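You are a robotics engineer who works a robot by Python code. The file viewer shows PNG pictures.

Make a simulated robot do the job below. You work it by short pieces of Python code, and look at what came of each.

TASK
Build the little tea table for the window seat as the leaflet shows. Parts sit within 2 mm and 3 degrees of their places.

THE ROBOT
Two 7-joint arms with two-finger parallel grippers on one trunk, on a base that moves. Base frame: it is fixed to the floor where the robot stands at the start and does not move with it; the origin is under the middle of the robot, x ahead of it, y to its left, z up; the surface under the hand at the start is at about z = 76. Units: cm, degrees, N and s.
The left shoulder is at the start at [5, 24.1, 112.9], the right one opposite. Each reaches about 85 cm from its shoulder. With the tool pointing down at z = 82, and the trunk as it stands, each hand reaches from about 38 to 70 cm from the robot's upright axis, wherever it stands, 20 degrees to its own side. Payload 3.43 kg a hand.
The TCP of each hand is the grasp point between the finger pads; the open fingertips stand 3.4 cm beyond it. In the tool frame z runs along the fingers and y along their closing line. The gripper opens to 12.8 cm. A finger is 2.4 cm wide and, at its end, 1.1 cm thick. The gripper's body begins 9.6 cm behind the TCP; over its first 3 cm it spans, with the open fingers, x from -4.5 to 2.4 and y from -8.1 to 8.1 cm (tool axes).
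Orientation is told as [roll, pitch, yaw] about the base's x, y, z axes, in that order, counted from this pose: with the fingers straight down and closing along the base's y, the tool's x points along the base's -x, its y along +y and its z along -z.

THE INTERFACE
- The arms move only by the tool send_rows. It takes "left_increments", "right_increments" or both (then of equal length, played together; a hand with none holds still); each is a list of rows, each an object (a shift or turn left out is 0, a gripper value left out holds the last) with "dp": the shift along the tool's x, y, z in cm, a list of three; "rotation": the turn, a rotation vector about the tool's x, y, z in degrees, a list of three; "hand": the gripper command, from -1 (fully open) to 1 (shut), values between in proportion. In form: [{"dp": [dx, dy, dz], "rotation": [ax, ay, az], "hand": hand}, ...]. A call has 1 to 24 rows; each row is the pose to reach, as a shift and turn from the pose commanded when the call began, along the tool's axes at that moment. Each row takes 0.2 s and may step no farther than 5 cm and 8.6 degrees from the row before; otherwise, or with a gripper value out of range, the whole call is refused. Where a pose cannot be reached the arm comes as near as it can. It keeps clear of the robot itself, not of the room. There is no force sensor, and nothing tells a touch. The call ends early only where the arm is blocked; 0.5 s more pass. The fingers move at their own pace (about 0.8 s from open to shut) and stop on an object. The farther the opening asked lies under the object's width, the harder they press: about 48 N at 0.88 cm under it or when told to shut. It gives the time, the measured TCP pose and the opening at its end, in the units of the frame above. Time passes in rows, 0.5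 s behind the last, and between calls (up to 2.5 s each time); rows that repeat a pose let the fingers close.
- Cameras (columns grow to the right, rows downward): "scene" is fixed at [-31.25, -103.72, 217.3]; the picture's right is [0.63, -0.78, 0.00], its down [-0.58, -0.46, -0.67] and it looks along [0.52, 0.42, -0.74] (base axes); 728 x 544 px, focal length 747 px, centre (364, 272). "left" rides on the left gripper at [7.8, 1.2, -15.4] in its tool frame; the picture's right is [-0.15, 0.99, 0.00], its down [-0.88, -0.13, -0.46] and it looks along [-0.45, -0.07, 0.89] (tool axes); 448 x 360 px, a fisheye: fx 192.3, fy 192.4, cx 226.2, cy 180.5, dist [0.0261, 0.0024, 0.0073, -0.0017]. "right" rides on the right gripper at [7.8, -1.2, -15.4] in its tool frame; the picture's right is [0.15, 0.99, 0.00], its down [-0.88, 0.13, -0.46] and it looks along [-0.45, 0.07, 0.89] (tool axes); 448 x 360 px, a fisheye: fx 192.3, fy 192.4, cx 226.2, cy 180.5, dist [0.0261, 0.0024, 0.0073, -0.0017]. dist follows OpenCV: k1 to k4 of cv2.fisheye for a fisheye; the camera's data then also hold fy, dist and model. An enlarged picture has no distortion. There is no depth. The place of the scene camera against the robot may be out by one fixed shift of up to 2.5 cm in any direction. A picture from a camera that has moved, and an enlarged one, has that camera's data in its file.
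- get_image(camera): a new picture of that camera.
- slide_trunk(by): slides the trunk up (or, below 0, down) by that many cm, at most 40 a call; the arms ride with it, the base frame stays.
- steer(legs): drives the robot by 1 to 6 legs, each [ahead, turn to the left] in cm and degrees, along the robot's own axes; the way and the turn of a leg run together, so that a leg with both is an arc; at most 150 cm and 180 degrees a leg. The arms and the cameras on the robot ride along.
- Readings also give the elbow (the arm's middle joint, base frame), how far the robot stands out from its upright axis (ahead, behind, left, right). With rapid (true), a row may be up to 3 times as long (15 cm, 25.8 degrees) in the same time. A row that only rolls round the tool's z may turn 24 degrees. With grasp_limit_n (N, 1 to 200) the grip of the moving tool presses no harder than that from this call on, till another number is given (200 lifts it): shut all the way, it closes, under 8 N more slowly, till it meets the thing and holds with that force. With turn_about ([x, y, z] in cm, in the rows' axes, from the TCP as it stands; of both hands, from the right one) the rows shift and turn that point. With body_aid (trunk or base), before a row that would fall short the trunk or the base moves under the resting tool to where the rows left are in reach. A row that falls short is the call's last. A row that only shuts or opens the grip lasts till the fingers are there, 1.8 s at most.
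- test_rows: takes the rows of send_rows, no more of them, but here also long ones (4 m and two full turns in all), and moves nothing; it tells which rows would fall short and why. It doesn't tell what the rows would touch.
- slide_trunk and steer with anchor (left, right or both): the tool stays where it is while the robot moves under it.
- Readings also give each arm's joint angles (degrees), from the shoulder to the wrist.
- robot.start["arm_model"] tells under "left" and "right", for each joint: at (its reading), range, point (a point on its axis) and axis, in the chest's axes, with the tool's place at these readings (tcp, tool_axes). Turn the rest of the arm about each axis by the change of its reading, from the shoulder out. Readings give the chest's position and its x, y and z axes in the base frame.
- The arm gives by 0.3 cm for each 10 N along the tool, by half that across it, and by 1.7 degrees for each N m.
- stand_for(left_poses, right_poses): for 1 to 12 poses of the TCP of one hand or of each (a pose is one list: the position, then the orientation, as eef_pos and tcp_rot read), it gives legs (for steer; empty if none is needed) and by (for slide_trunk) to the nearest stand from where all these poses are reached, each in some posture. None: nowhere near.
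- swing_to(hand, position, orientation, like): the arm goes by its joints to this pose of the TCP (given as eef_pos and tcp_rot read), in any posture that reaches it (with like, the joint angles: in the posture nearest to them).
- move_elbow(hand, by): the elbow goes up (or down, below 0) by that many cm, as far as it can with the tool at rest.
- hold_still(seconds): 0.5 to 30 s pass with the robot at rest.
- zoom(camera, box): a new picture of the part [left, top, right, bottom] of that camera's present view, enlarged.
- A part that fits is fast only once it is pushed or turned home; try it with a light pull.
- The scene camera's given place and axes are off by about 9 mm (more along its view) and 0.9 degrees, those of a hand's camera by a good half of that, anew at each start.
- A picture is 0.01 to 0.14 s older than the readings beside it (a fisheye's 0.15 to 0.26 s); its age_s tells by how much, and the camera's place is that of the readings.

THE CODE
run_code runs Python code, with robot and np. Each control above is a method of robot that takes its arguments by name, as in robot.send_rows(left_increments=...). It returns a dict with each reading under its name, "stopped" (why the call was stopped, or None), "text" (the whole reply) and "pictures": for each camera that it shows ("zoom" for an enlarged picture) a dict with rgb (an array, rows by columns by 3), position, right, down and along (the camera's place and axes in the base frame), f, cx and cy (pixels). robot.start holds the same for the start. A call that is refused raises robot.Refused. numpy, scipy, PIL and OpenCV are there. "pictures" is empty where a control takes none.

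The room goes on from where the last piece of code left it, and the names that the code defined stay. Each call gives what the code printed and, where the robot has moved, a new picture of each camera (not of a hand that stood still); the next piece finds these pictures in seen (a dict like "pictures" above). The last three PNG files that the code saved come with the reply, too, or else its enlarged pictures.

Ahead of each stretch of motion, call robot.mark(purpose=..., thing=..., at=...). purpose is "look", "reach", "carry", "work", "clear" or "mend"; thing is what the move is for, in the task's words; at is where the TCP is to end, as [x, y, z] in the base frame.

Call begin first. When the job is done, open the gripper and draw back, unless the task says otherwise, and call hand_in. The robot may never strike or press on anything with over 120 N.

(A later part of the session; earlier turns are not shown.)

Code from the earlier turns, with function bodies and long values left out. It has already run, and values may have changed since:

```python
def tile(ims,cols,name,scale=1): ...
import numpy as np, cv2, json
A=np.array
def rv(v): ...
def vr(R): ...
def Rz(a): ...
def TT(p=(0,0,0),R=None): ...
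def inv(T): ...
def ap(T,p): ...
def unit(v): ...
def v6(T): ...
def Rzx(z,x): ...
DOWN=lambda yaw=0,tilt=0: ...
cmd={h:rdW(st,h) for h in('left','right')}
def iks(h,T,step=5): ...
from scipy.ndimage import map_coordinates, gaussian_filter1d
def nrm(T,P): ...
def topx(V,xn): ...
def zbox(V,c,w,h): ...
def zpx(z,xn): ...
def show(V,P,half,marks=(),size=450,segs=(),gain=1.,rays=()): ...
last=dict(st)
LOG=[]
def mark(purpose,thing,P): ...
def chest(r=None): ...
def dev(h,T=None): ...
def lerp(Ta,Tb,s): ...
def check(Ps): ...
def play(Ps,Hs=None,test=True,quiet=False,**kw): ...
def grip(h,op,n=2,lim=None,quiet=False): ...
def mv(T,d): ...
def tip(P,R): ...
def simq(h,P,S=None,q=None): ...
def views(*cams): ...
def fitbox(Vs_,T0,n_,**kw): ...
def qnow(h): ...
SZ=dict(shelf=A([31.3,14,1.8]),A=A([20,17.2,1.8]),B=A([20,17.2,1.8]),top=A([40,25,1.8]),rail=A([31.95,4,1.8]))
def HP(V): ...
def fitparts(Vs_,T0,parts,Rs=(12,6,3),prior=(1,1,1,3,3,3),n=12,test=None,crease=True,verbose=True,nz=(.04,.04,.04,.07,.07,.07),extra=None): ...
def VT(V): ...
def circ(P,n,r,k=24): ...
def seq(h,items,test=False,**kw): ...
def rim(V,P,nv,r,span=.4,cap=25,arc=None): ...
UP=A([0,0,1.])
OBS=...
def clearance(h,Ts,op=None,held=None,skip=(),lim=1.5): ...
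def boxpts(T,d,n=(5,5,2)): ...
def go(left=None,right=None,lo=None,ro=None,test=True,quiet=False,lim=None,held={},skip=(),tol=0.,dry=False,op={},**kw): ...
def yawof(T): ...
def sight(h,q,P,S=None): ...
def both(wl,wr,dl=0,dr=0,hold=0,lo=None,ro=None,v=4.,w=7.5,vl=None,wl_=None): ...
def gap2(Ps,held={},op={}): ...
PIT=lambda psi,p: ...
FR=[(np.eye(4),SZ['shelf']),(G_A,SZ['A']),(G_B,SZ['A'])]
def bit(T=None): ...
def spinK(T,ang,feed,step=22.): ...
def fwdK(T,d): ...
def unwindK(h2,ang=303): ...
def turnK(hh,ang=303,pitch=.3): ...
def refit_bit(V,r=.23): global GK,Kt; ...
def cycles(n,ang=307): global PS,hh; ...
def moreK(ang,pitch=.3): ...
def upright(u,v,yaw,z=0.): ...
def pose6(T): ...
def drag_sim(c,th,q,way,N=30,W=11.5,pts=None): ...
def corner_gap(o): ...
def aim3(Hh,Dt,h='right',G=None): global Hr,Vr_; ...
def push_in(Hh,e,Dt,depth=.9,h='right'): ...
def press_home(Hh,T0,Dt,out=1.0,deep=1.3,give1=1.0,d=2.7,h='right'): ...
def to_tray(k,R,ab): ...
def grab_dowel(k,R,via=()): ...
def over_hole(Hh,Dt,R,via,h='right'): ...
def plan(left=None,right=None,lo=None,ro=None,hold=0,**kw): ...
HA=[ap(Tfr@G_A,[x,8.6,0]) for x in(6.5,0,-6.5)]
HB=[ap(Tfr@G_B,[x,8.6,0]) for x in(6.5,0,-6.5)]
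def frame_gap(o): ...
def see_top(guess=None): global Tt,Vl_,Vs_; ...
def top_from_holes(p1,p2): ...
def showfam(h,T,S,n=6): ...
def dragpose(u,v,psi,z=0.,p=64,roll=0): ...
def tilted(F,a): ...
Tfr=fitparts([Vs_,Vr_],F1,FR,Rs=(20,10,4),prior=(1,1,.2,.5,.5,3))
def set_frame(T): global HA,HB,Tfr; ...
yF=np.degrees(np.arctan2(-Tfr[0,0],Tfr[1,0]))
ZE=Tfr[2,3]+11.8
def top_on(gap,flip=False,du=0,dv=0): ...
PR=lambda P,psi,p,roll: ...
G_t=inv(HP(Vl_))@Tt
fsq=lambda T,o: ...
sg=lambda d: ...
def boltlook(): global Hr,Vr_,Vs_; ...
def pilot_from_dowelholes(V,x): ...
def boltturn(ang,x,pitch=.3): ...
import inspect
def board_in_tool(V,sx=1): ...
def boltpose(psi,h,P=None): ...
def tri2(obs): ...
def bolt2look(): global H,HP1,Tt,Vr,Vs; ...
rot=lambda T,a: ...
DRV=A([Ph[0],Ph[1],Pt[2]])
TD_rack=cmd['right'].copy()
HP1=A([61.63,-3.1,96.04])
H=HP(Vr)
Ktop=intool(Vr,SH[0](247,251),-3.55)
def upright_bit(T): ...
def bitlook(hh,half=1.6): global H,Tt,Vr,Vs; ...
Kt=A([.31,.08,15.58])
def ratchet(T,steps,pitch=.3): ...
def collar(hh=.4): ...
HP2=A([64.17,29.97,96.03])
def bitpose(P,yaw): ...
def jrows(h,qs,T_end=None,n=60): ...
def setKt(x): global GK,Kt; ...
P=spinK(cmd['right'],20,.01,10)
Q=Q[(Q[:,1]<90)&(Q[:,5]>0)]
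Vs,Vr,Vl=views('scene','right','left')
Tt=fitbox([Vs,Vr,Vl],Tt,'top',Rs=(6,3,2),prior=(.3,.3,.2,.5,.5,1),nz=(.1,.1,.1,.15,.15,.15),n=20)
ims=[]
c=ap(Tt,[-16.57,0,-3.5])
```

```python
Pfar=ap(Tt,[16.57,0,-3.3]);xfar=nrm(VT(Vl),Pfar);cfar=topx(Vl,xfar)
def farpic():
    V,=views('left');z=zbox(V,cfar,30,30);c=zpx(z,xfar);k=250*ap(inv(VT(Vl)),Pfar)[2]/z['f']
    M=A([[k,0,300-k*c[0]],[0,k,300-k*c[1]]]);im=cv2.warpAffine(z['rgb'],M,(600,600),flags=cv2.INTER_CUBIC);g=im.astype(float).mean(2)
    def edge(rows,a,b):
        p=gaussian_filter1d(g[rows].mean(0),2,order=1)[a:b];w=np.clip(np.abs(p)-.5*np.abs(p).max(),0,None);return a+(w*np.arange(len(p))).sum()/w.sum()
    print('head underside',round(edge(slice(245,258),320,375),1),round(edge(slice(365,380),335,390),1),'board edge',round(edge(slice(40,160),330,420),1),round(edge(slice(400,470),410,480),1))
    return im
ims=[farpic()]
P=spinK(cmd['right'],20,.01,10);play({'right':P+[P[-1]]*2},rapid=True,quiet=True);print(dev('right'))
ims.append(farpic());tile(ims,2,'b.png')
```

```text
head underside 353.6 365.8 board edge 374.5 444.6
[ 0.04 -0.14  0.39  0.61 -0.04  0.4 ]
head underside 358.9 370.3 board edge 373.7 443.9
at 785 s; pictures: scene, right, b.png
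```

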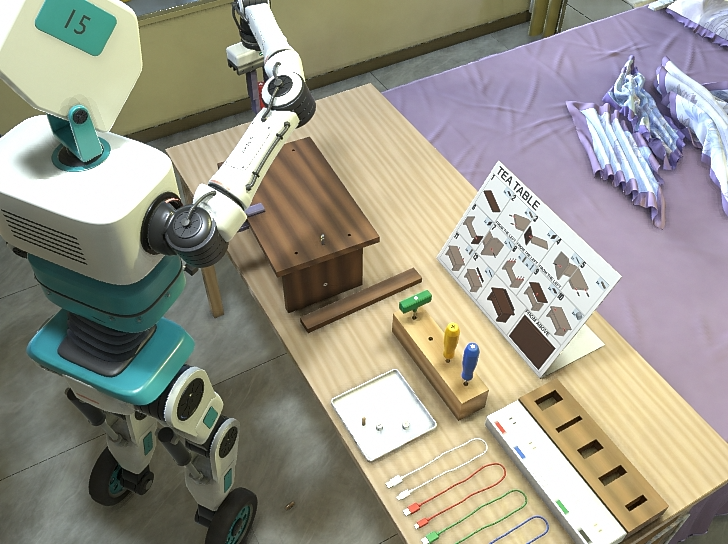

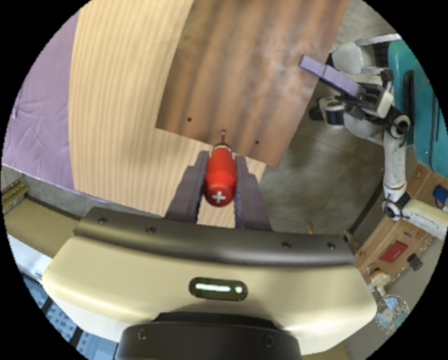

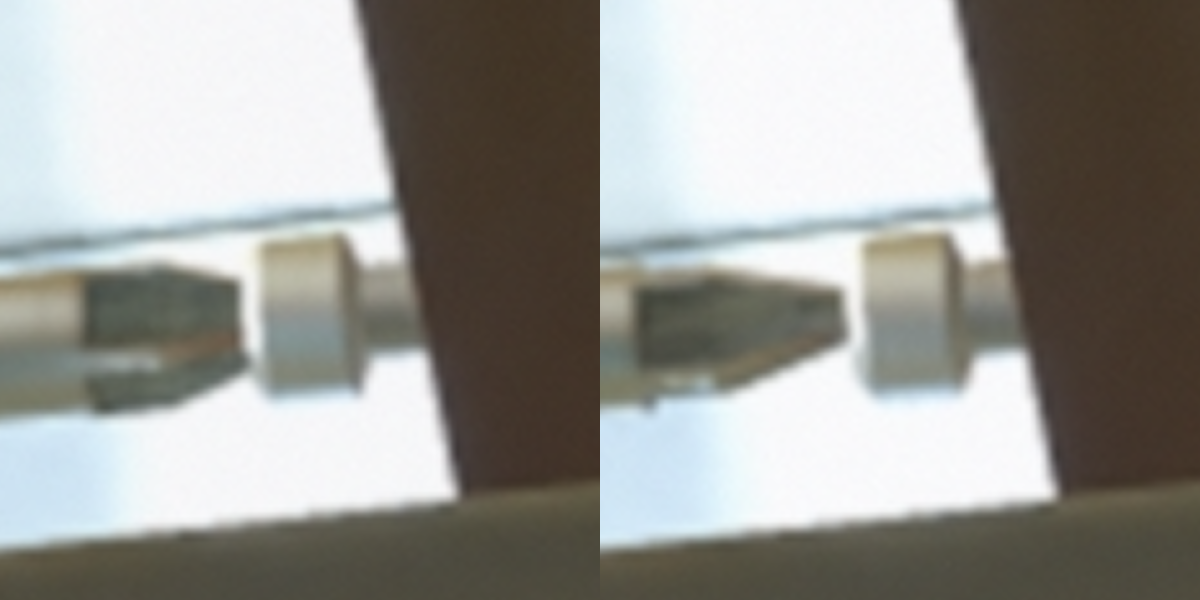

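```python
Ktop=Ktop-[0,0,.18];Kt=Kt-[0,0,.18];GK=TT(Kt,Rzx(Kt-Ktop,[1,0,0]))
y0=yawof(cmd['right']);print(y0);y0-=360
RH=A([74.1,-29.3,83.])
Th=bitpose(RH+[0,0,1.2],-90)
W=[(fwdK(cmd['right'],-2.5),1.5)]+[bitpose(A(P,float),y0+(-90-y0)*t) for P,t in(([64.5,22,103],.15),([66,5,103],.42),([69,-12,101],.68),([73,-27,94],.9))]+[mv(Th,[0,0,3.5]),(Th,1.2)]
Ps=go(right=W,hold=3,held={'right':[Kt]},dry=True,w=7.8,skip=('drivers',));print(np.round(simq('right',Ps['right'])[::4,:7]).astype(int))
```

```text
96.9977578639395
near right {'held/rack': (1.2, 27, 31)}
32 rows ['right hand would fall short: row 15, 16, 17, 18, 19 (row 15: joint 1, 6 at its end (1 is at the shoulder); short by 0.5 cm and 1.0 degrees; another posture of the arm reaches the last pose; with body_aid the robot looks for a place from which the rows are in reach)']
[[ 111    9 -100   56  -69   96  164]
 [ 117   19  -99   67  -66   99  148]
 [ 126   38 -106   87  -62   98  116]
 [ 140   55 -120  100  -61   98   77]
 [ 155   73 -133  103  -69  106   34]
 [  25  108  -16   99  -72   97  -20]
 [  32  110  -41   92  -74   83  -63]
 [  34  107  -48   92  -76   77  -66]]
at 785 s; pictures: scene
```

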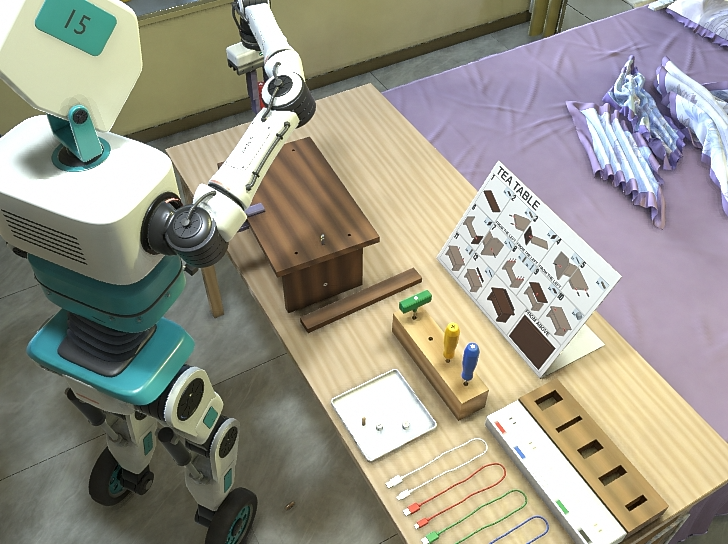

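```python
def bp2(P,yaw,lean,d=(-.25,1,0)): return TT(A(P,float),rv(lean*unit(np.cross([0,0,-1],d)))@DOWN(yaw))@inv(GK)
for L in(18,28):
    W=[(fwdK(cmd['right'],-2.5),1.5)]+[bp2(P,y0+(-90-y0)*t,L*k) for P,t,k in(([64.5,24,102],.15,.3),([66,10,101.5],.42,1),([69,-8,100.5],.68,1),([73,-25,93],.9,.35))]+[mv(Th,[0,0,3.5]),(Th,1.2)]
    Ps=go(right=W,hold=3,held={'right':[Kt]},dry=True,w=7.8,skip=('drivers',));print(np.round(simq('right',Ps['right'])[::4,:7]).astype(int))
    if 'every' in check(Ps)[0]:break
```

```text
near right {'held/rack': (1.2, 28, 32)}
33 rows ['every row is in reach']
[[ 111    9 -100   56  -69   96  164]
 [ 114   21  -95   69  -69   97  150]
 [ 108   46  -84   92  -73   98  122]
 [ 108   68  -82  102  -68   97   80]
 [ 111   84  -84  100  -68  105   34]
 [  32  103  -21   93  -66   98  -18]
 [  46  105  -46   91  -77   91  -58]
 [  55  103  -61   92  -83   85  -64]
 [  56  103  -62   92  -83   84  -64]]
at 785 s; pictures: scene
```

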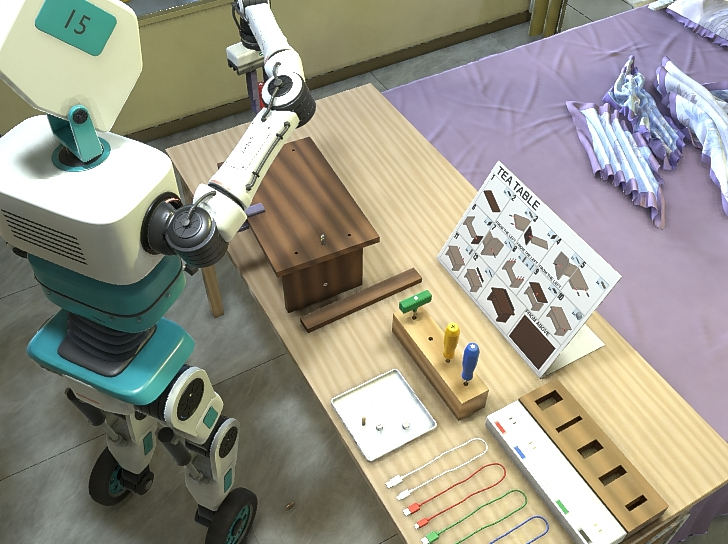

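```python
mark('carry','cross screwdriver',TD_rack)
go(right=W,hold=3,held={'right':[Kt]},w=7.8,skip=('drivers',))
def racklook():
    global Vs,Vr,H
    Vs,Vr=views('scene','right');H=HP(Vr);B=bit(H)
    ph=rim(Vr,RH,UP,.52,span=.6);s1=rim.sc;ps=rim(Vs,A([74.21,-29.37,83.]),UP,.52)
    print('hole by hand cam',ph,round(s1,2),'scene',ps,'bit',B[:3,3],'e',ph-B[:3,3])
    sg=circ(ap(B,[0,0,-.9]),B[:3,2],.3)
    return ph-B[:3,3],[show(Vr,RH+[0,0,1],1.6,size=450,segs=sg+circ(ph,UP,.52),gain=1.2),show(Vs,RH+[0,0,1],2,size=450,segs=sg+circ(ps,UP,.52),marks=[B[:3,3]])]
e,ims=racklook();P=A([63.97,30.02,96.03])
tile(ims+[show(Vs,P+[0,0,1.3],2,size=450,marks=[P,P+[0,0,2.6]],gain=1.3),show(Vs,HP1+[0,0,1.3],2,size=450,marks=[HP1,HP1+[0,0,2.6]],gain=1.3)],2,'b.png')
```

```text
near right {'held/rack': (1.2, 28, 32)}
R t 792.8 tip [ 74.11 -29.51  96.2 ] dev [ 0.23 -0.15 -0.23  0.    0.49 -0.3 ] cam  op 2.66 q [98, 101, -95, 92, -92, 94, -64]
hole by hand cam [ 74.24 -29.26  83.  ] 0.52 scene [ 74.22 -29.34  83.  ] bit [ 74.13 -29.49  84.02] e [ 0.11  0.23 -1.02]
at 793 s; pictures: scene, right, b.png
```

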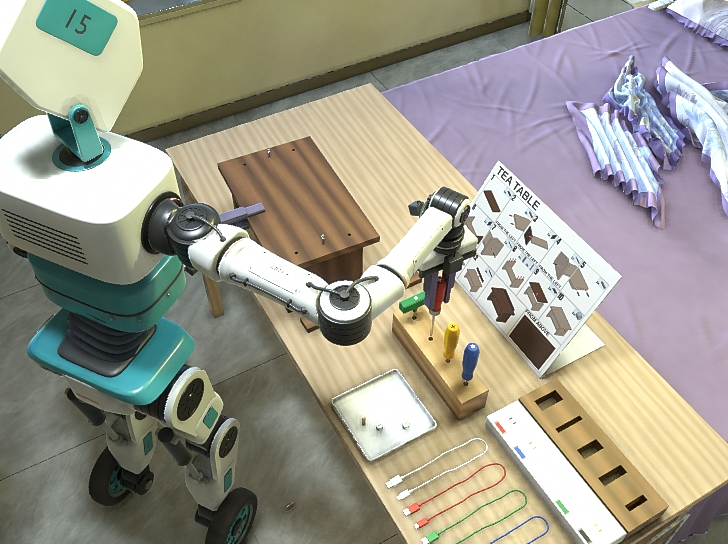

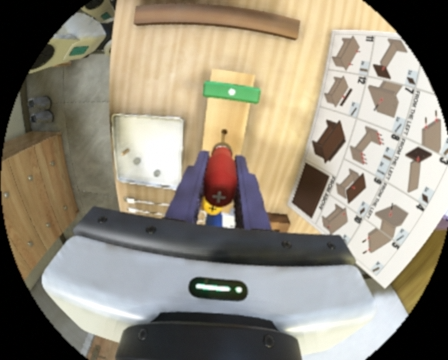

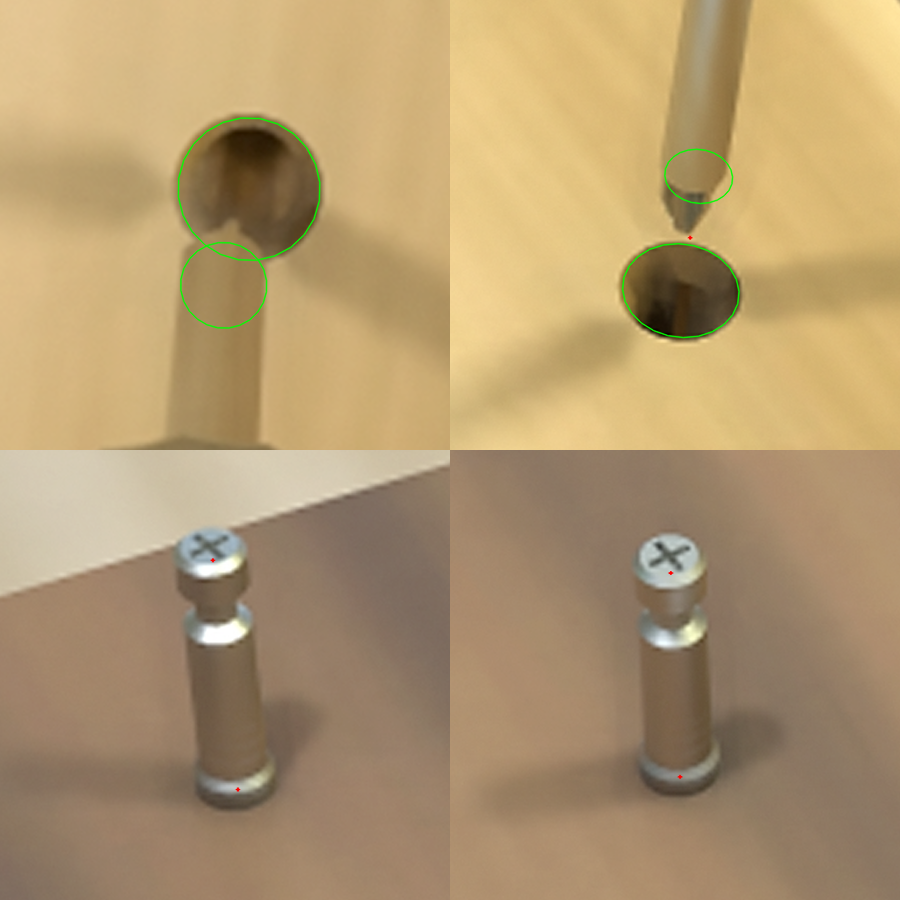

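```python
T0=mv(cmd['right'],[e[0],e[1]-.03,0]);Tin=mv(T0,[0,0,-7.45])
seq('right',[(mv(T0,[0,0,-.6]),2,None),(Tin,6,None),(None,1,None)],quiet=True);print(dev('right'))
assert dev('right')[2]<.5
mark('clear','cross screwdriver',mv(Tin,[0,0,9]));grip('right',4.6,1,quiet=True);print(last['right_opening']);TD_rack2=Tin.copy()
Vs,Vl=views('scene','left');Tt=fitbox([Vs,Vl],Tt,'top',Rs=(12,6,3),prior=(.3,.3,.2,.5,.5,1),n=16)
Gn=inv(HP(Vl))@Tt;print(v6(inv(G_t)@Gn),v6(inv(G_t)@inv(cmd['left'])@Tt));print(top_on(0),top_on(0)@inv(G_t),Tfr,HA,HB)
for l,c in LOG:
    if 545<l['time_s']<620 and l['left_opening']<2.5:print(l['time_s'],ap(c['left'],[0,0,3.4]),c['left'][:3,2],np.round(l['left_joint angles']).astype(int).tolist())
tile([show(Vs,DRV-[0,0,5],8,size=500)],1,'b.png')
```

```text
[ 0.09 -0.19 -0.21  0.    0.49 -0.3 ]
4.56
fit [('scene', 63), ('left', 21)] in 82 med 0.15 pos [62.83 13.54 95.16] d [ 0.04  0.06  0.03 -0.01 -0.25  0.13] sd [0.01 0.03 0.03 0.02 0.04 0.02] [-0.   -0.02 -0.   -0.02  0.01 -0.08]
[ 0.16  0.03 -0.01 -0.03 -0.04 -0.3 ] [ 0.22 -0.08 -0.2  -0.5  -0.07 -0.31]
[[-0.05  1.    0.   62.81]
 [-1.   -0.05  0.   14.85]
 [ 0.    0.    1.   94.1 ]
 [ 0.    0.    0.    1.  ]] [[ 0.07  0.    1.   51.47]
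 [ 1.    0.   -0.07 15.64]
 [-0.    1.   -0.   94.1 ]
 [ 0.    0.    0.    1.  ]] [[ 0.05 -1.    0.   62.81]
 [ 1.    0.05 -0.   14.85]
 [ 0.    0.    1.   81.4 ]
 [ 0.    0.    0.    1.  ]] [array([70.08, 31.05, 93.2 ]), array([63.59, 31.36, 93.2 ]), array([57.1 , 31.68, 93.2 ])] [array([55.53, -1.37, 93.2 ]), array([62.02, -1.68, 93.2 ]), array([68.51, -1.99, 93.2 ])]
565.2 [80.33 42.15 77.31] [ 0.43  0.06 -0.9 ] [55, 23, -50, 47, 45, -58, -163]
568.3 [67.04 62.26 76.69] [ 0.36  0.09 -0.93] [53, 54, -63, 57, 73, -51, -173]
573.6 [69.1  41.32 76.9 ] [ 0.43 -0.06 -0.9 ] [51, 50, -68, 84, 58, -51, -141]
576.1 [51.18 43.15 76.65] [ 0.23 -0.06 -0.97] [43, 72, -70, 112, 61, -57, -139]
577.2 [48.68 44.15 76.65] [ 0.23 -0.06 -0.97] [40, 77, -70, 115, 61, -53, -139]
579.6 [49. 42. 86.] [ 0.36 -0.09 -0.93] [42, 87, -66, 128, 64, -53, -120]
581.6 [49. 42. 86.] [ 0.36 -0.09 -0.93] [42, 87, -66, 128, 63, -53, -119]
584.7 [27.61 53.68 86.  ] [ 0.36  0.09 -0.93] [42, 87, -66, 128, 63, -53, -119]
585.6 [27.61 53.68 86.  ] [ 0.36  0.09 -0.93] [42, 87, -66, 128, 63, -53, -119]
587.2 [27.61 53.68 86.  ] [ 0.36  0.09 -0.93] [42, 87, -66, 128, 63, -53, -119]
592.2 [27.61 53.68 86.  ] [ 0.36  0.09 -0.93] [42, 87, -66, 128, 63, -53, -119]
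599.3 [46.08 50.12 77.09] [0.82 0.57 0.  ] [12, 31, -69, 78, -85, -61, 40]
602.5 [45.99 53.05 82.09] [0.82 0.57 0.04] [13, 38, -67, 87, -82, -60, 37]
604.8 [46. 56. 96.] [ 0.85  0.49 -0.21] [24, 63, -60, 124, -33, -52, 4]
605.8 [46. 56. 96.] [ 0.85  0.49 -0.21] [24, 63, -60, 124, -33, -52, 4]
609.2 [46. 56. 96.] [ 0.85  0.49 -0.21] [24, 63, -60, 124, -33, -52, 4]
614.2 [ 49.16  57.59 111.84] [ 0.79  0.18 -0.58] [46, 51, -22, 117, 57, -77, 73]
at 796 s; pictures: scene, right, b.png
```

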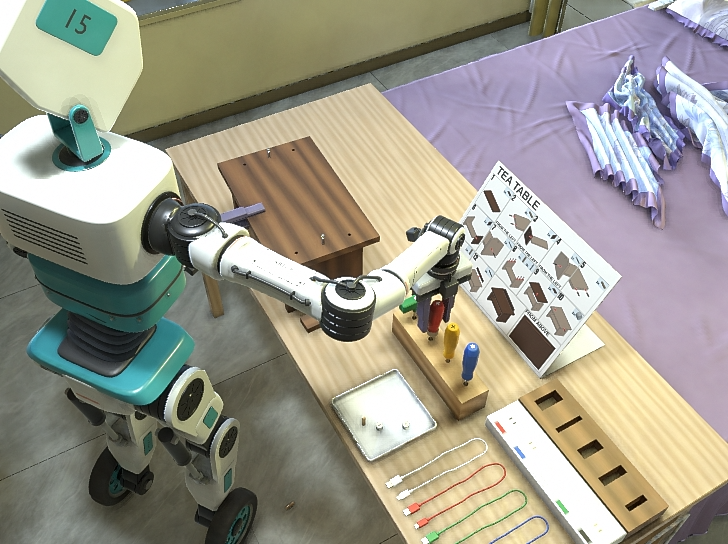

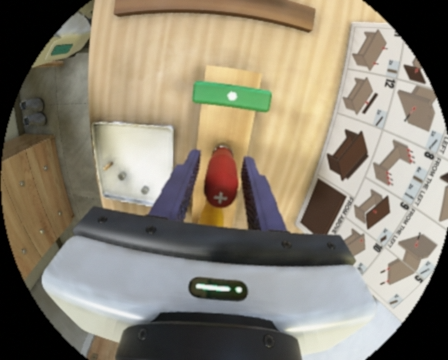

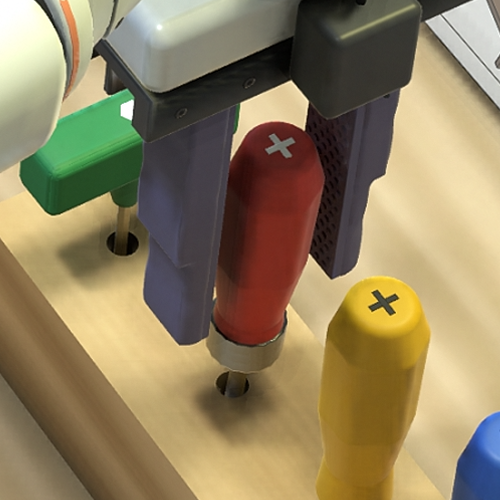

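```python
G_t=lerp(G_t,Gn,.7);OBS.pop('top',None)
tp=np.vstack([boxpts(G_t,SZ['top'],(9,7,2)),ap(G_t,[[s*16.57,0,-3.5] for s in(1,-1)])])
OBS['dowA']=(TT(HA[1]+[0,0,.5],Rz(yF)),A([14,1,1.]));OBS['dowB']=(TT(HB[1]+[0,0,.5],Rz(yF)),A([14,1,1.]))
Th=top_on(4.4)@inv(G_t)
WL=[(mv(cmd['left'],[0,0,3]),1.5),PR((56,30,103),0,2,-270),PR((54,50,109),8,13,-266),PR((49,58,112),14,36,-235),PR((47,58,112),18,50,-180),PR((47,57,110),22,38,-127),PR((49,55,107),16,15,-101),PR((52,44,103.5),6,2,-91),mv(Th,[0,8,2]),(Th,1.5)]
TRw=tip((61,-26,82),DOWN(-90))
WR=[(mv(cmd['right'],[0,0,9.5]),2.5),tip((66,-27,97),DOWN(-90)),(TRw,2.5)]
Ps,Hs=both(WL,WR,hold=3,ro=[(9,0.)],wl_=6.5,vl=3.5)
print(len(Ps['left']),check(Ps));print(clearance('left',Ps['left'][3:],held=tp,lim=2.5),clearance('right',Ps['right'][6:],4.6,lim=2.5))
print(np.round(simq('left',Ps['left'])[::5,:7]).astype(int));print(gap2(Ps,held={'left':tp}).min())
```

```text
60 ['every row is in reach', 'every row is in reach']
{'held/A': (0.8, 53, 57), 'held/B': (0.8, 53, 57), 'held/dowA': (0.8, 53, 57), 'held/dowB': (0.8, 53, 57)} {'finger/drivers': (1.99, 0, 54)}
[[  1  12 -66 112 -65 -32 158]
 [  9  23 -57 125 -36 -35 142]
 [ 36  51 -57 130  -7 -39 152]
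 [ 50  64 -47 123  45 -44 111]
 [ 71  65 -54 115  69 -63  72]
 [ 79  62 -58 110  74 -75  40]
 [ 74  62 -55 116  65 -76  14]
 [ 60  65 -48 125  52 -68 -12]
 [ 29  66 -38 129  17 -40 -22]
 [  9  43 -40 128 -22 -26 -30]
 [ 11  26 -60 124 -42 -33 -29]
 [  8  17 -69 119 -54 -37 -26]]
10.0
at 796 s; pictures: scene
```

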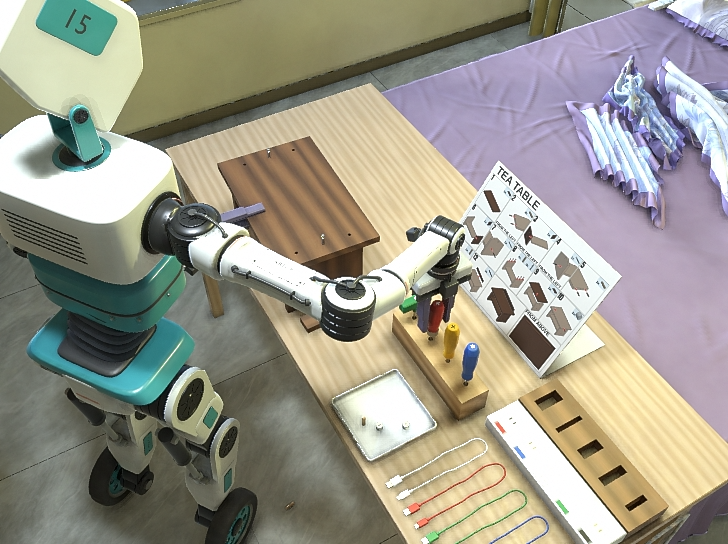

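```python
mark('carry','top',top_on(0)@inv(G_t))
sl=lambda D,a,b:{h:D[h][a:b] for h in D}
play(sl(Ps,0,22),sl(Hs,0,22),test=False)
Vs,Vr=views('scene','right')
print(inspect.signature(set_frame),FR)
Tf2=fitparts([Vs,Vr],Tfr,FR,Rs=(8,4,3),prior=(.5,.5,.05,.1,.1,1),n=16)
for P in (HA[1],HB[1]):print(P,rim(Vs,ap(Tf2@inv(Tfr),P),UP,.4),round(rim.sc,2),ap(Tf2@inv(Tfr),P))
tile([show(Vs,P,8,size=600,segs=circ(ap(Tf2@inv(Tfr),P),UP,.4)) for P in(HA[1],HB[1])],2,'b.png')
```

```text
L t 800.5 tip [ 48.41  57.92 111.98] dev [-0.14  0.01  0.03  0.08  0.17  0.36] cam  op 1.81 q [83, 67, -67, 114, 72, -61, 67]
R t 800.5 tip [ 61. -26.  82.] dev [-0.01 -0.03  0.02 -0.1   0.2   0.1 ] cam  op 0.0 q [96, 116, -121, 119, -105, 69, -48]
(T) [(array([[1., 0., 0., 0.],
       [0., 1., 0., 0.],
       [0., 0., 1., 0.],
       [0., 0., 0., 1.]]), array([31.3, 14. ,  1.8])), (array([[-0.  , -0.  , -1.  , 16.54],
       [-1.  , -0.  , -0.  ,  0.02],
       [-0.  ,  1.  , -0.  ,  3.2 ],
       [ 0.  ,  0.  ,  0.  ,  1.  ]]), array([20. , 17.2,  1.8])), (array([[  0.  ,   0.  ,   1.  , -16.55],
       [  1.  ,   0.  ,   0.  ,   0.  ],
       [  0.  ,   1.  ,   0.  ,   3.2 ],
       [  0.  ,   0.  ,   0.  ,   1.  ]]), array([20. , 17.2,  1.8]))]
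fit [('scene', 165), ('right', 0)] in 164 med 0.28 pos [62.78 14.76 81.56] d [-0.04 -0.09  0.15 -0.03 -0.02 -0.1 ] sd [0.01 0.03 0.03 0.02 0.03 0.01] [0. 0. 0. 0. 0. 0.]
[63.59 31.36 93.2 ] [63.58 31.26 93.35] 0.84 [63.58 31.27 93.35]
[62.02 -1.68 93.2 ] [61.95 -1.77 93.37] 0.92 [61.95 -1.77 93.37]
at 801 s; pictures: scene, right, left, b.png
```

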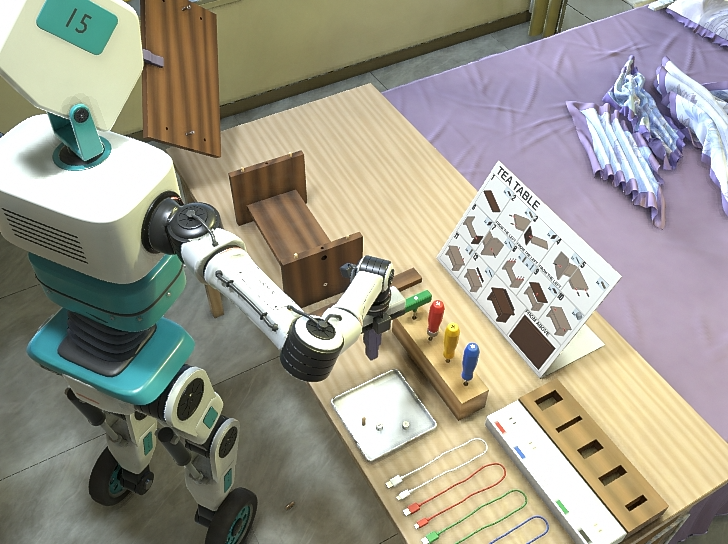

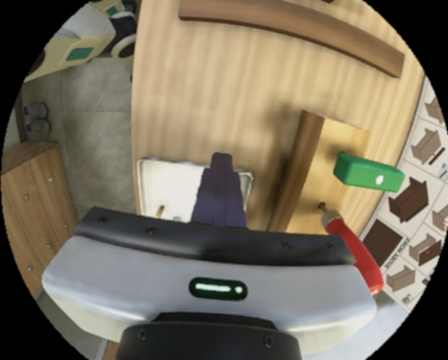

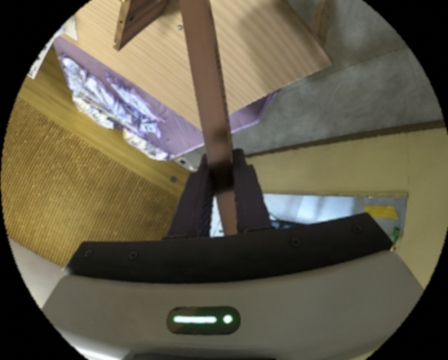

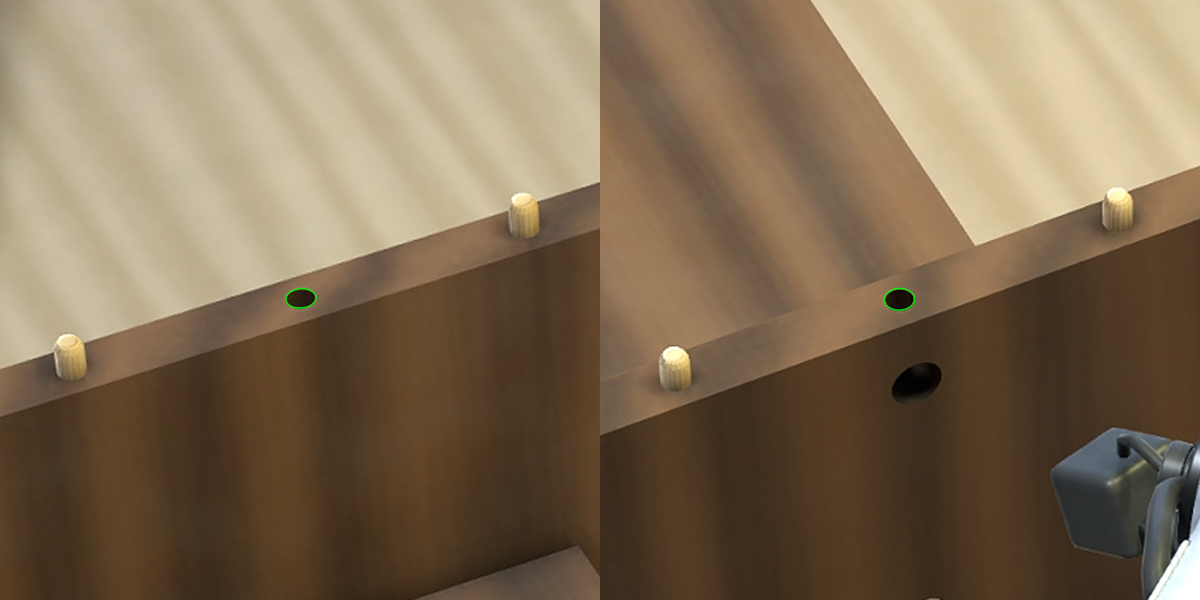

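```python
Cs=VT(Vs)[:3,3];k=(81.43-Cs[2])/(Tf2[2,3]-Cs[2]);Tf3=Tf2.copy();Tf3[:3,3]=Cs+k*(Tf2[:3,3]-Cs);Tf3[:3,:3]=Rz(np.degrees(np.arctan2(Tf2[1,0],Tf2[0,0])))
hA=rim(Vs,A([63.6,31.36,93.23]),UP,.4);hB=rim(Vs,A([62.02,-1.68,93.23]),UP,.4);print(Tf3[:3,3],hA,hB,np.linalg.norm(hA-hB),(hA+hB)/2)
set_frame(Tf3);print(HA,HB,ZE,yF)
play({'left':Ps['left'][22:46]},test=False)
Vs,Vl=views('scene','left');T=fitbox([Vs,Vl],HP(Vl)@G_t,'top',Rs=(20,10,5,3),prior=(.5,.5,.5,2,2,2),n=16,nz=(.15,.15,.15,.3,.3,.3))
print(v6(inv(G_t)@inv(HP(Vl))@T),vr(T[:3,:3]@top_on(0)[:3,:3].T))
```

```text
[62.83 14.87 81.43] [63.63 31.39 93.23] [62.01 -1.65 93.23] 33.08809457334692 [62.82 14.87 93.23]
[array([70.12, 31.05, 93.23]), array([63.63, 31.38, 93.23]), array([57.14, 31.71, 93.23])] [array([55.51, -1.33, 93.23]), array([62.01, -1.66, 93.23]), array([68.5 , -1.98, 93.23])] 93.2030381094078 -2.743900802681099
L t 805.9 tip [ 52.65  39.36 102.82] dev [-0.2   0.21 -0.09  0.32  1.38  0.38] cam  op 1.81 q [47, 57, -85, 128, -44, -43, 11]
fit [('scene', 87), ('left', 27)] in 105 med 0.52 pos [ 60.3   39.84 102.46] d [-0.12 -0.1   0.2  -0.27  0.27  1.18] sd [0.03 0.08 0.06 0.03 0.04 0.03] [-0.01  0.23 -0.07  0.01  0.   -0.25]
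[ 0.09 -0.07 -0.04 -0.26 -0.05  1.17] [-0.79  2.87  9.06]
at 807 s; pictures: scene, left
```

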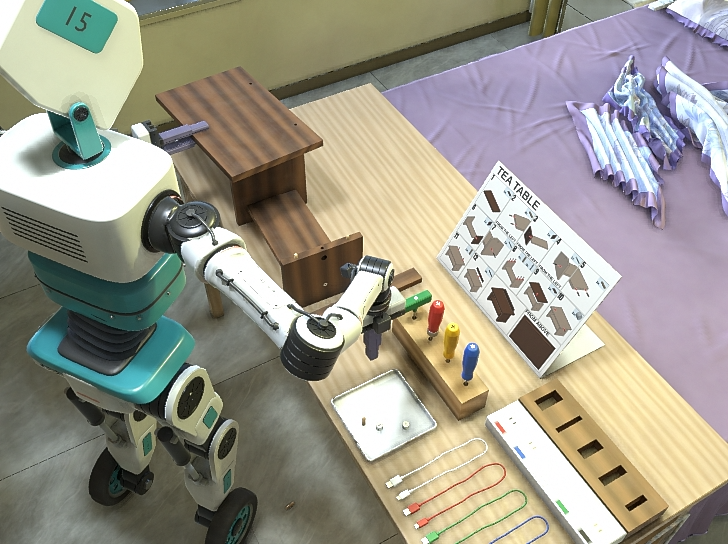

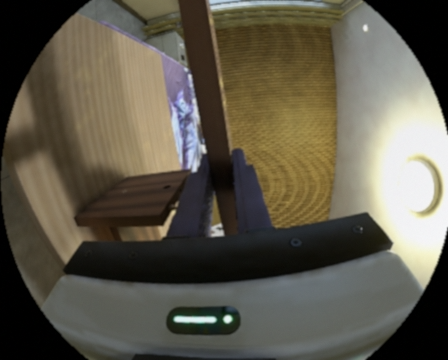

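```python
G_t=inv(HP(Vl))@T
def comp(T,d):
    """pose to command so that the hand, which lags by d, ends at T"""
    return TT(T[:3,3]-d[:3],rv(-d[3:])@T[:3,:3])
dL=A([-.1,.15,0,.2,1.2,.1])
Th=comp(top_on(3.9)@inv(G_t),dL)
WL=[mv(Th,[0,8,2.2]),mv(Th,[0,1.5,1.2]),(Th,1.)]
TRw=tip((62,-13,88),PIT(92,25))
Ps,Hs=both(WL,[tip((61.5,-20,86),PIT(91,60)),TRw],hold=3,vl=3.5)
print(len(Ps['left']),check(Ps));print(clearance('left',Ps['left'],held=tp,lim=1),clearance('right',Ps['right'],0,lim=2.5))
print(np.round(simq('right',Ps['right'])[::3,:7]).astype(int));print(gap2(Ps,held={'left':tp}).min())
```

```text
14 ['every row is in reach', 'every row is in reach']
{'held/A': (0.53, 10, 14), 'held/B': (0.57, 10, 14), 'held/dowA': (0.56, 10, 14), 'held/dowB': (0.6, 10, 14)} {}
[[  99  117 -123  119 -105   70  -50]
 [ 110  126 -123  113  -87   71  -69]
 [ 122  132 -129  103  -70   74  -85]
 [ 132  134 -139   92  -54   78  -99]
 [ 136  137 -139   91  -56   81  -98]]
11.0
at 807 s; pictures: scene
```

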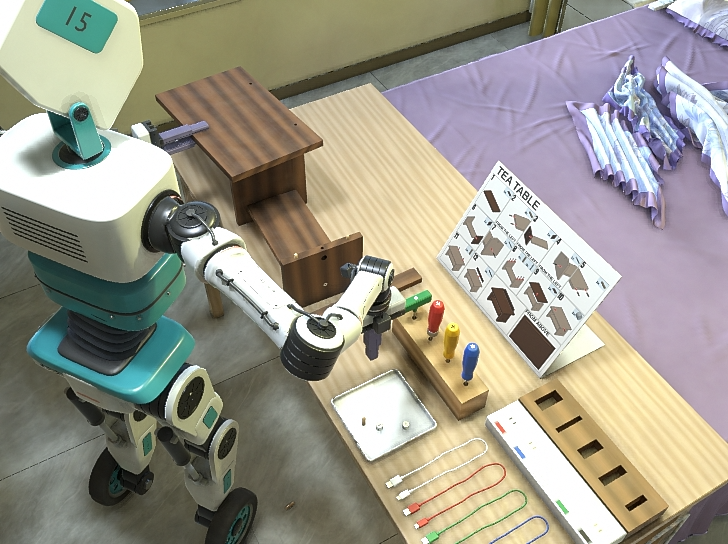

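```python
mark('carry','top',top_on(0)@inv(G_t));play(Ps,Hs,test=False)
def toplook(half=2.,fitframe=True):
    global Vs,Vr,Vl,Tt,Tfr
    Vs,Vr,Vl=views('scene','right','left')
    for V,P in((Vr,hB),(Vl,hA)):pass
    Tt=fitbox([Vs,Vl,Vr],HP(Vl)@G_t,'top',Rs=(12,6,3,2),prior=(.5,.5,.5,1,1,1),n=20,nz=(.15,.15,.15,.3,.3,.3))
    bA,bB=ap(Tt,[[-16.57,0,-3.52],[16.57,0,-3.52]])
    print('bolt A from hole',bA-HA[1],'B',bB-HB[1],'tilt',vr(Tt[:3,:3]@top_on(0)[:3,:3].T),'G',v6(inv(G_t)@inv(HP(Vl))@Tt))
    sg=circ(bA,UP,.25)+circ(bB,UP,.25)+circ(HA[1],UP,.4)+circ(HB[1],UP,.4)
    tile([show(Vl,HA[1]+[0,0,.6],half*.8,size=450,segs=sg,gain=1.8),show(Vl,HB[1]+[0,0,.6],half,size=450,segs=sg,gain=1.8),show(Vr,HB[1]+[0,0,.6],half*.8,size=450,segs=sg,gain=1.8),show(Vr,HA[1]+[0,0,.6],half*1.5,size=450,segs=sg,gain=1.8)],2,'b.png')
    return bA-HA[1],bB-HB[1]
eA,eB=toplook()
```

```text
L t 809.6 tip [55.04 15.6  98.07] dev [-0.01 -0.09 -0.31  0.33  0.51 -0.13] cam  op 1.81 q [36, 21, -96, 116, -57, -57, -1]
R t 809.6 tip [ 62. -13.  88.] dev [ 0.02 -0.11 -0.17  0.19  0.3  -0.27] cam  op 0.0 q [128, 130, -142, 91, -47, 75, -103]
fit [('scene', 89), ('left', 31), ('right', 75)] in 195 med 0.16 pos [63.06 14.8  97.8 ] d [ 0.12  0.19  0.07 -0.01 -0.02  0.12] sd [0.02 0.04 0.04 0.02 0.04 0.02] [-0.01  0.07  0.08 -0.01 -0.01 -0.05] [ 0.13 -0.01 -0.19  0.13 -0.01 -0.04]
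bolt A from hole [ 0.29 -0.03  1.08] B [ 0.28 -0.09  1.02] tilt [ 0.06 -0.66 -0.08] G [-0.21  0.03 -0.    0.01  0.05  0.13]
at 810 s; pictures: scene, right, left, b.png
```

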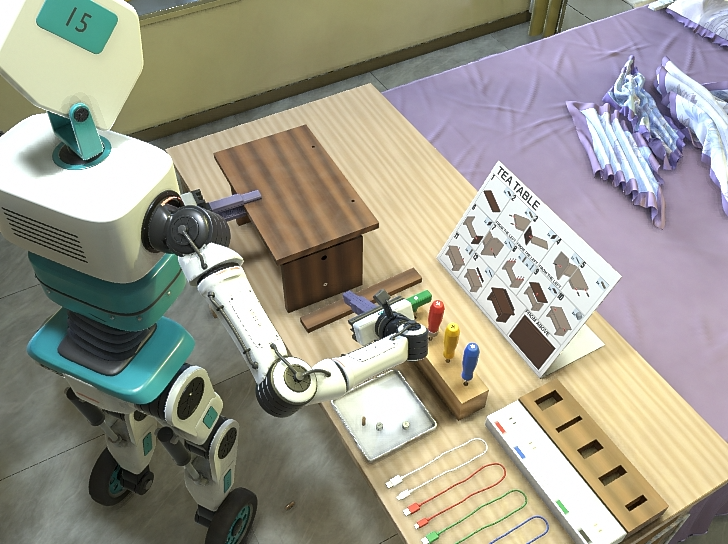

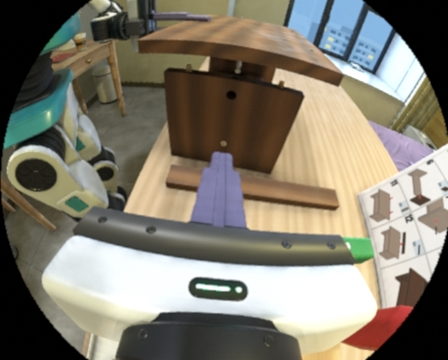

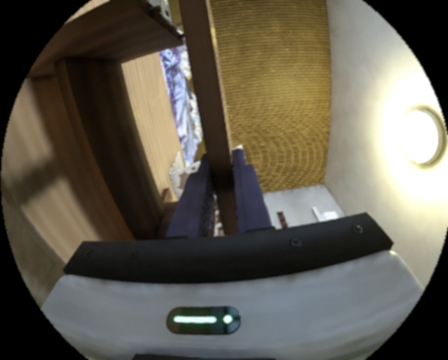

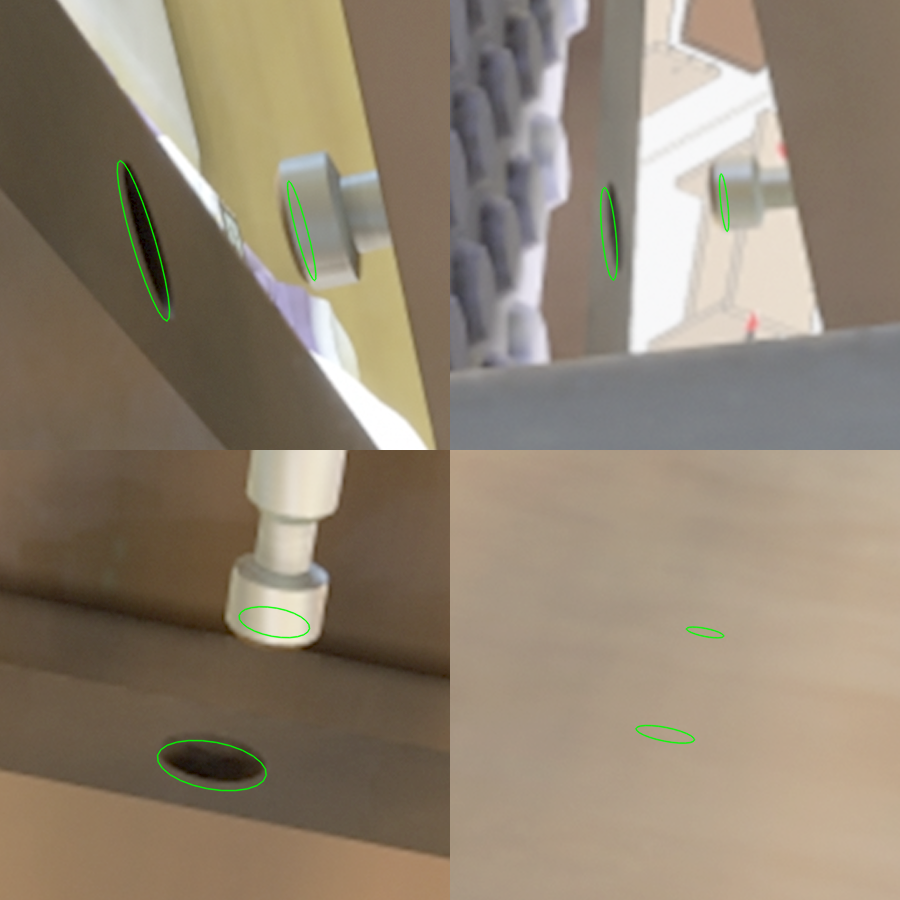

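```python
G_t=inv(HP(Vl))@Tt
def corr(Tnow,Tgoal,h='left',k=1.):
    D=Tgoal@inv(Tnow);return lerp(cmd[h],D@cmd[h],k)
seq('left',[(corr(Tt,top_on(2.68+.3)),4,None),(None,3,None)])
eA,eB=toplook(1.4)
```

```text
L t 811.5 tip [54.81 15.66 97.45] dev [ 0.07  0.04 -0.34  0.22  0.16  0.09] cam  op 1.81 q [35, 22, -96, 116, -57, -57, 0]
fit [('scene', 90), ('left', 31), ('right', 73)] in 194 med 0.16 pos [62.84 15.02 97.16] d [ 0.02  0.01  0.13 -0.11  0.02 -0.06] sd [0.02 0.04 0.04 0.02 0.04 0.02] [-0.01  0.13  0.03  0.02 -0.02 -0.11] [-0.04  0.02 -0.2   0.11 -0.14 -0.02]
bolt A from hole [-0.02  0.19  0.38] B [0.1  0.12 0.45] tilt [-0.12 -0.23  0.14] G [-0.03 -0.01  0.    0.   -0.   -0.04]
at 812 s; pictures: scene, left, b.png
```

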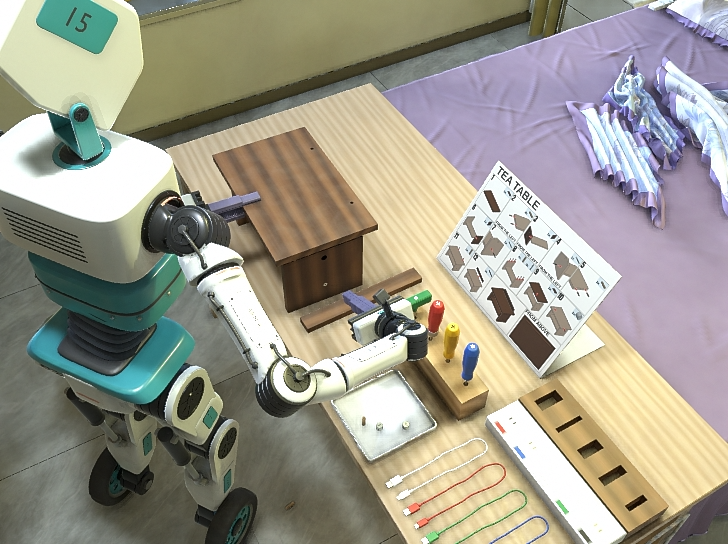

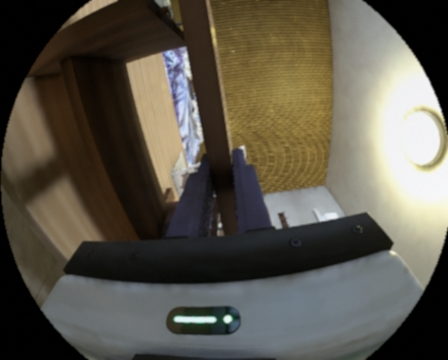

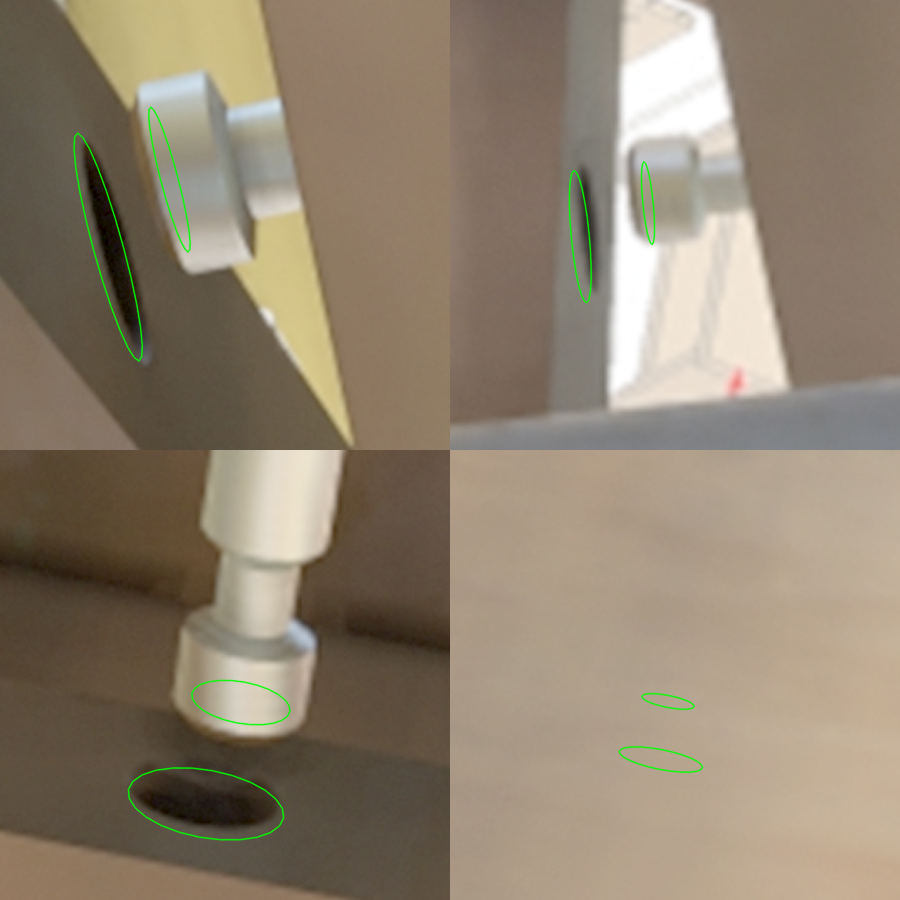

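```python
G_t=inv(HP(Vl))@Tt
seq('left',[(corr(Tt,top_on(2.68+.12),k=.9),3,None),(None,2,None)])
eA,eB=toplook(1.2)
```

```text
L t 812.6 tip [54.8  15.54 97.25] dev [ 0.1  -0.06 -0.24  0.24  0.24  0.22] cam  op 1.81 q [35, 22, -96, 116, -57, -57, 0]
fit [('scene', 90), ('left', 30), ('right', 68)] in 188 med 0.14 pos [62.87 14.87 96.96] d [ 0.05  0.01  0.   -0.11  0.02 -0.05] sd [0.02 0.04 0.04 0.02 0.04 0.02] [-0.01  0.    0.05  0.01 -0.03 -0.11] [-0.04  0.02 -0.21  0.14 -0.15 -0.02]
bolt A from hole [0.02 0.03 0.19] B [ 0.1  -0.03  0.23] tilt [-0.08 -0.05  0.06] G [-0.03  0.   -0.    0.    0.   -0.01]
at 813 s; pictures: scene, b.png
```

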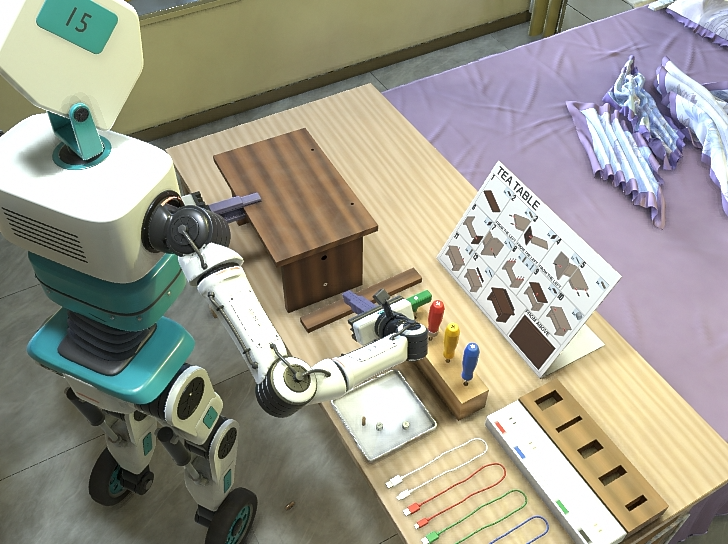

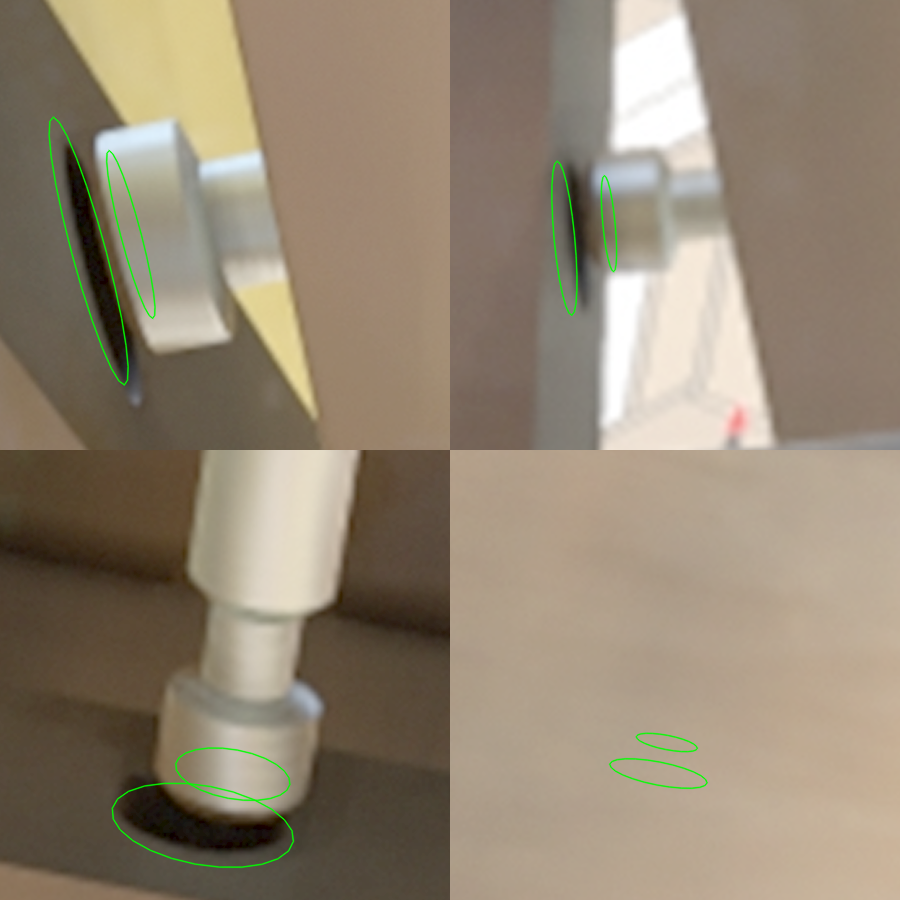

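```python
G_t=inv(HP(Vl))@Tt
C=Tt[:3,3];T0=TT(C+[-.065,-.03,0])@TT((0,0,0),Rz(-.13))@TT(-C)@cmd['left']
seq('left',[(T0,2,None),(mv(T0,[0,0,-.4]),2,None),(mv(T0,[0,0,-1.0]),2,None),(None,1,None)])
eA,eB=toplook(1.6)
```

```text
L t 814.2 tip [54.74 15.53 96.25] dev [ 0.02 -0.09 -0.17  0.24  0.24  0.25] cam  op 1.81 q [34, 22, -96, 114, -59, -56, 1]
fit [('scene', 90), ('left', 30), ('right', 68)] in 188 med 0.13 pos [62.81 14.79 96.13] d [ 0.11 -0.09  0.05 -0.14  0.05 -0.04] sd [0.02 0.04 0.04 0.02 0.04 0.02] [-0.02  0.06  0.1   0.04 -0.07 -0.15] [-0.04  0.01 -0.2   0.07 -0.1  -0.01]
bolt A from hole [-0.02 -0.05 -0.64] B [ 0.01 -0.11 -0.6 ] tilt [-0.07 -0.14 -0.01] G [0.05 0.02 0.   0.   0.01 0.03]
at 814 s; pictures: scene, left, b.png
```

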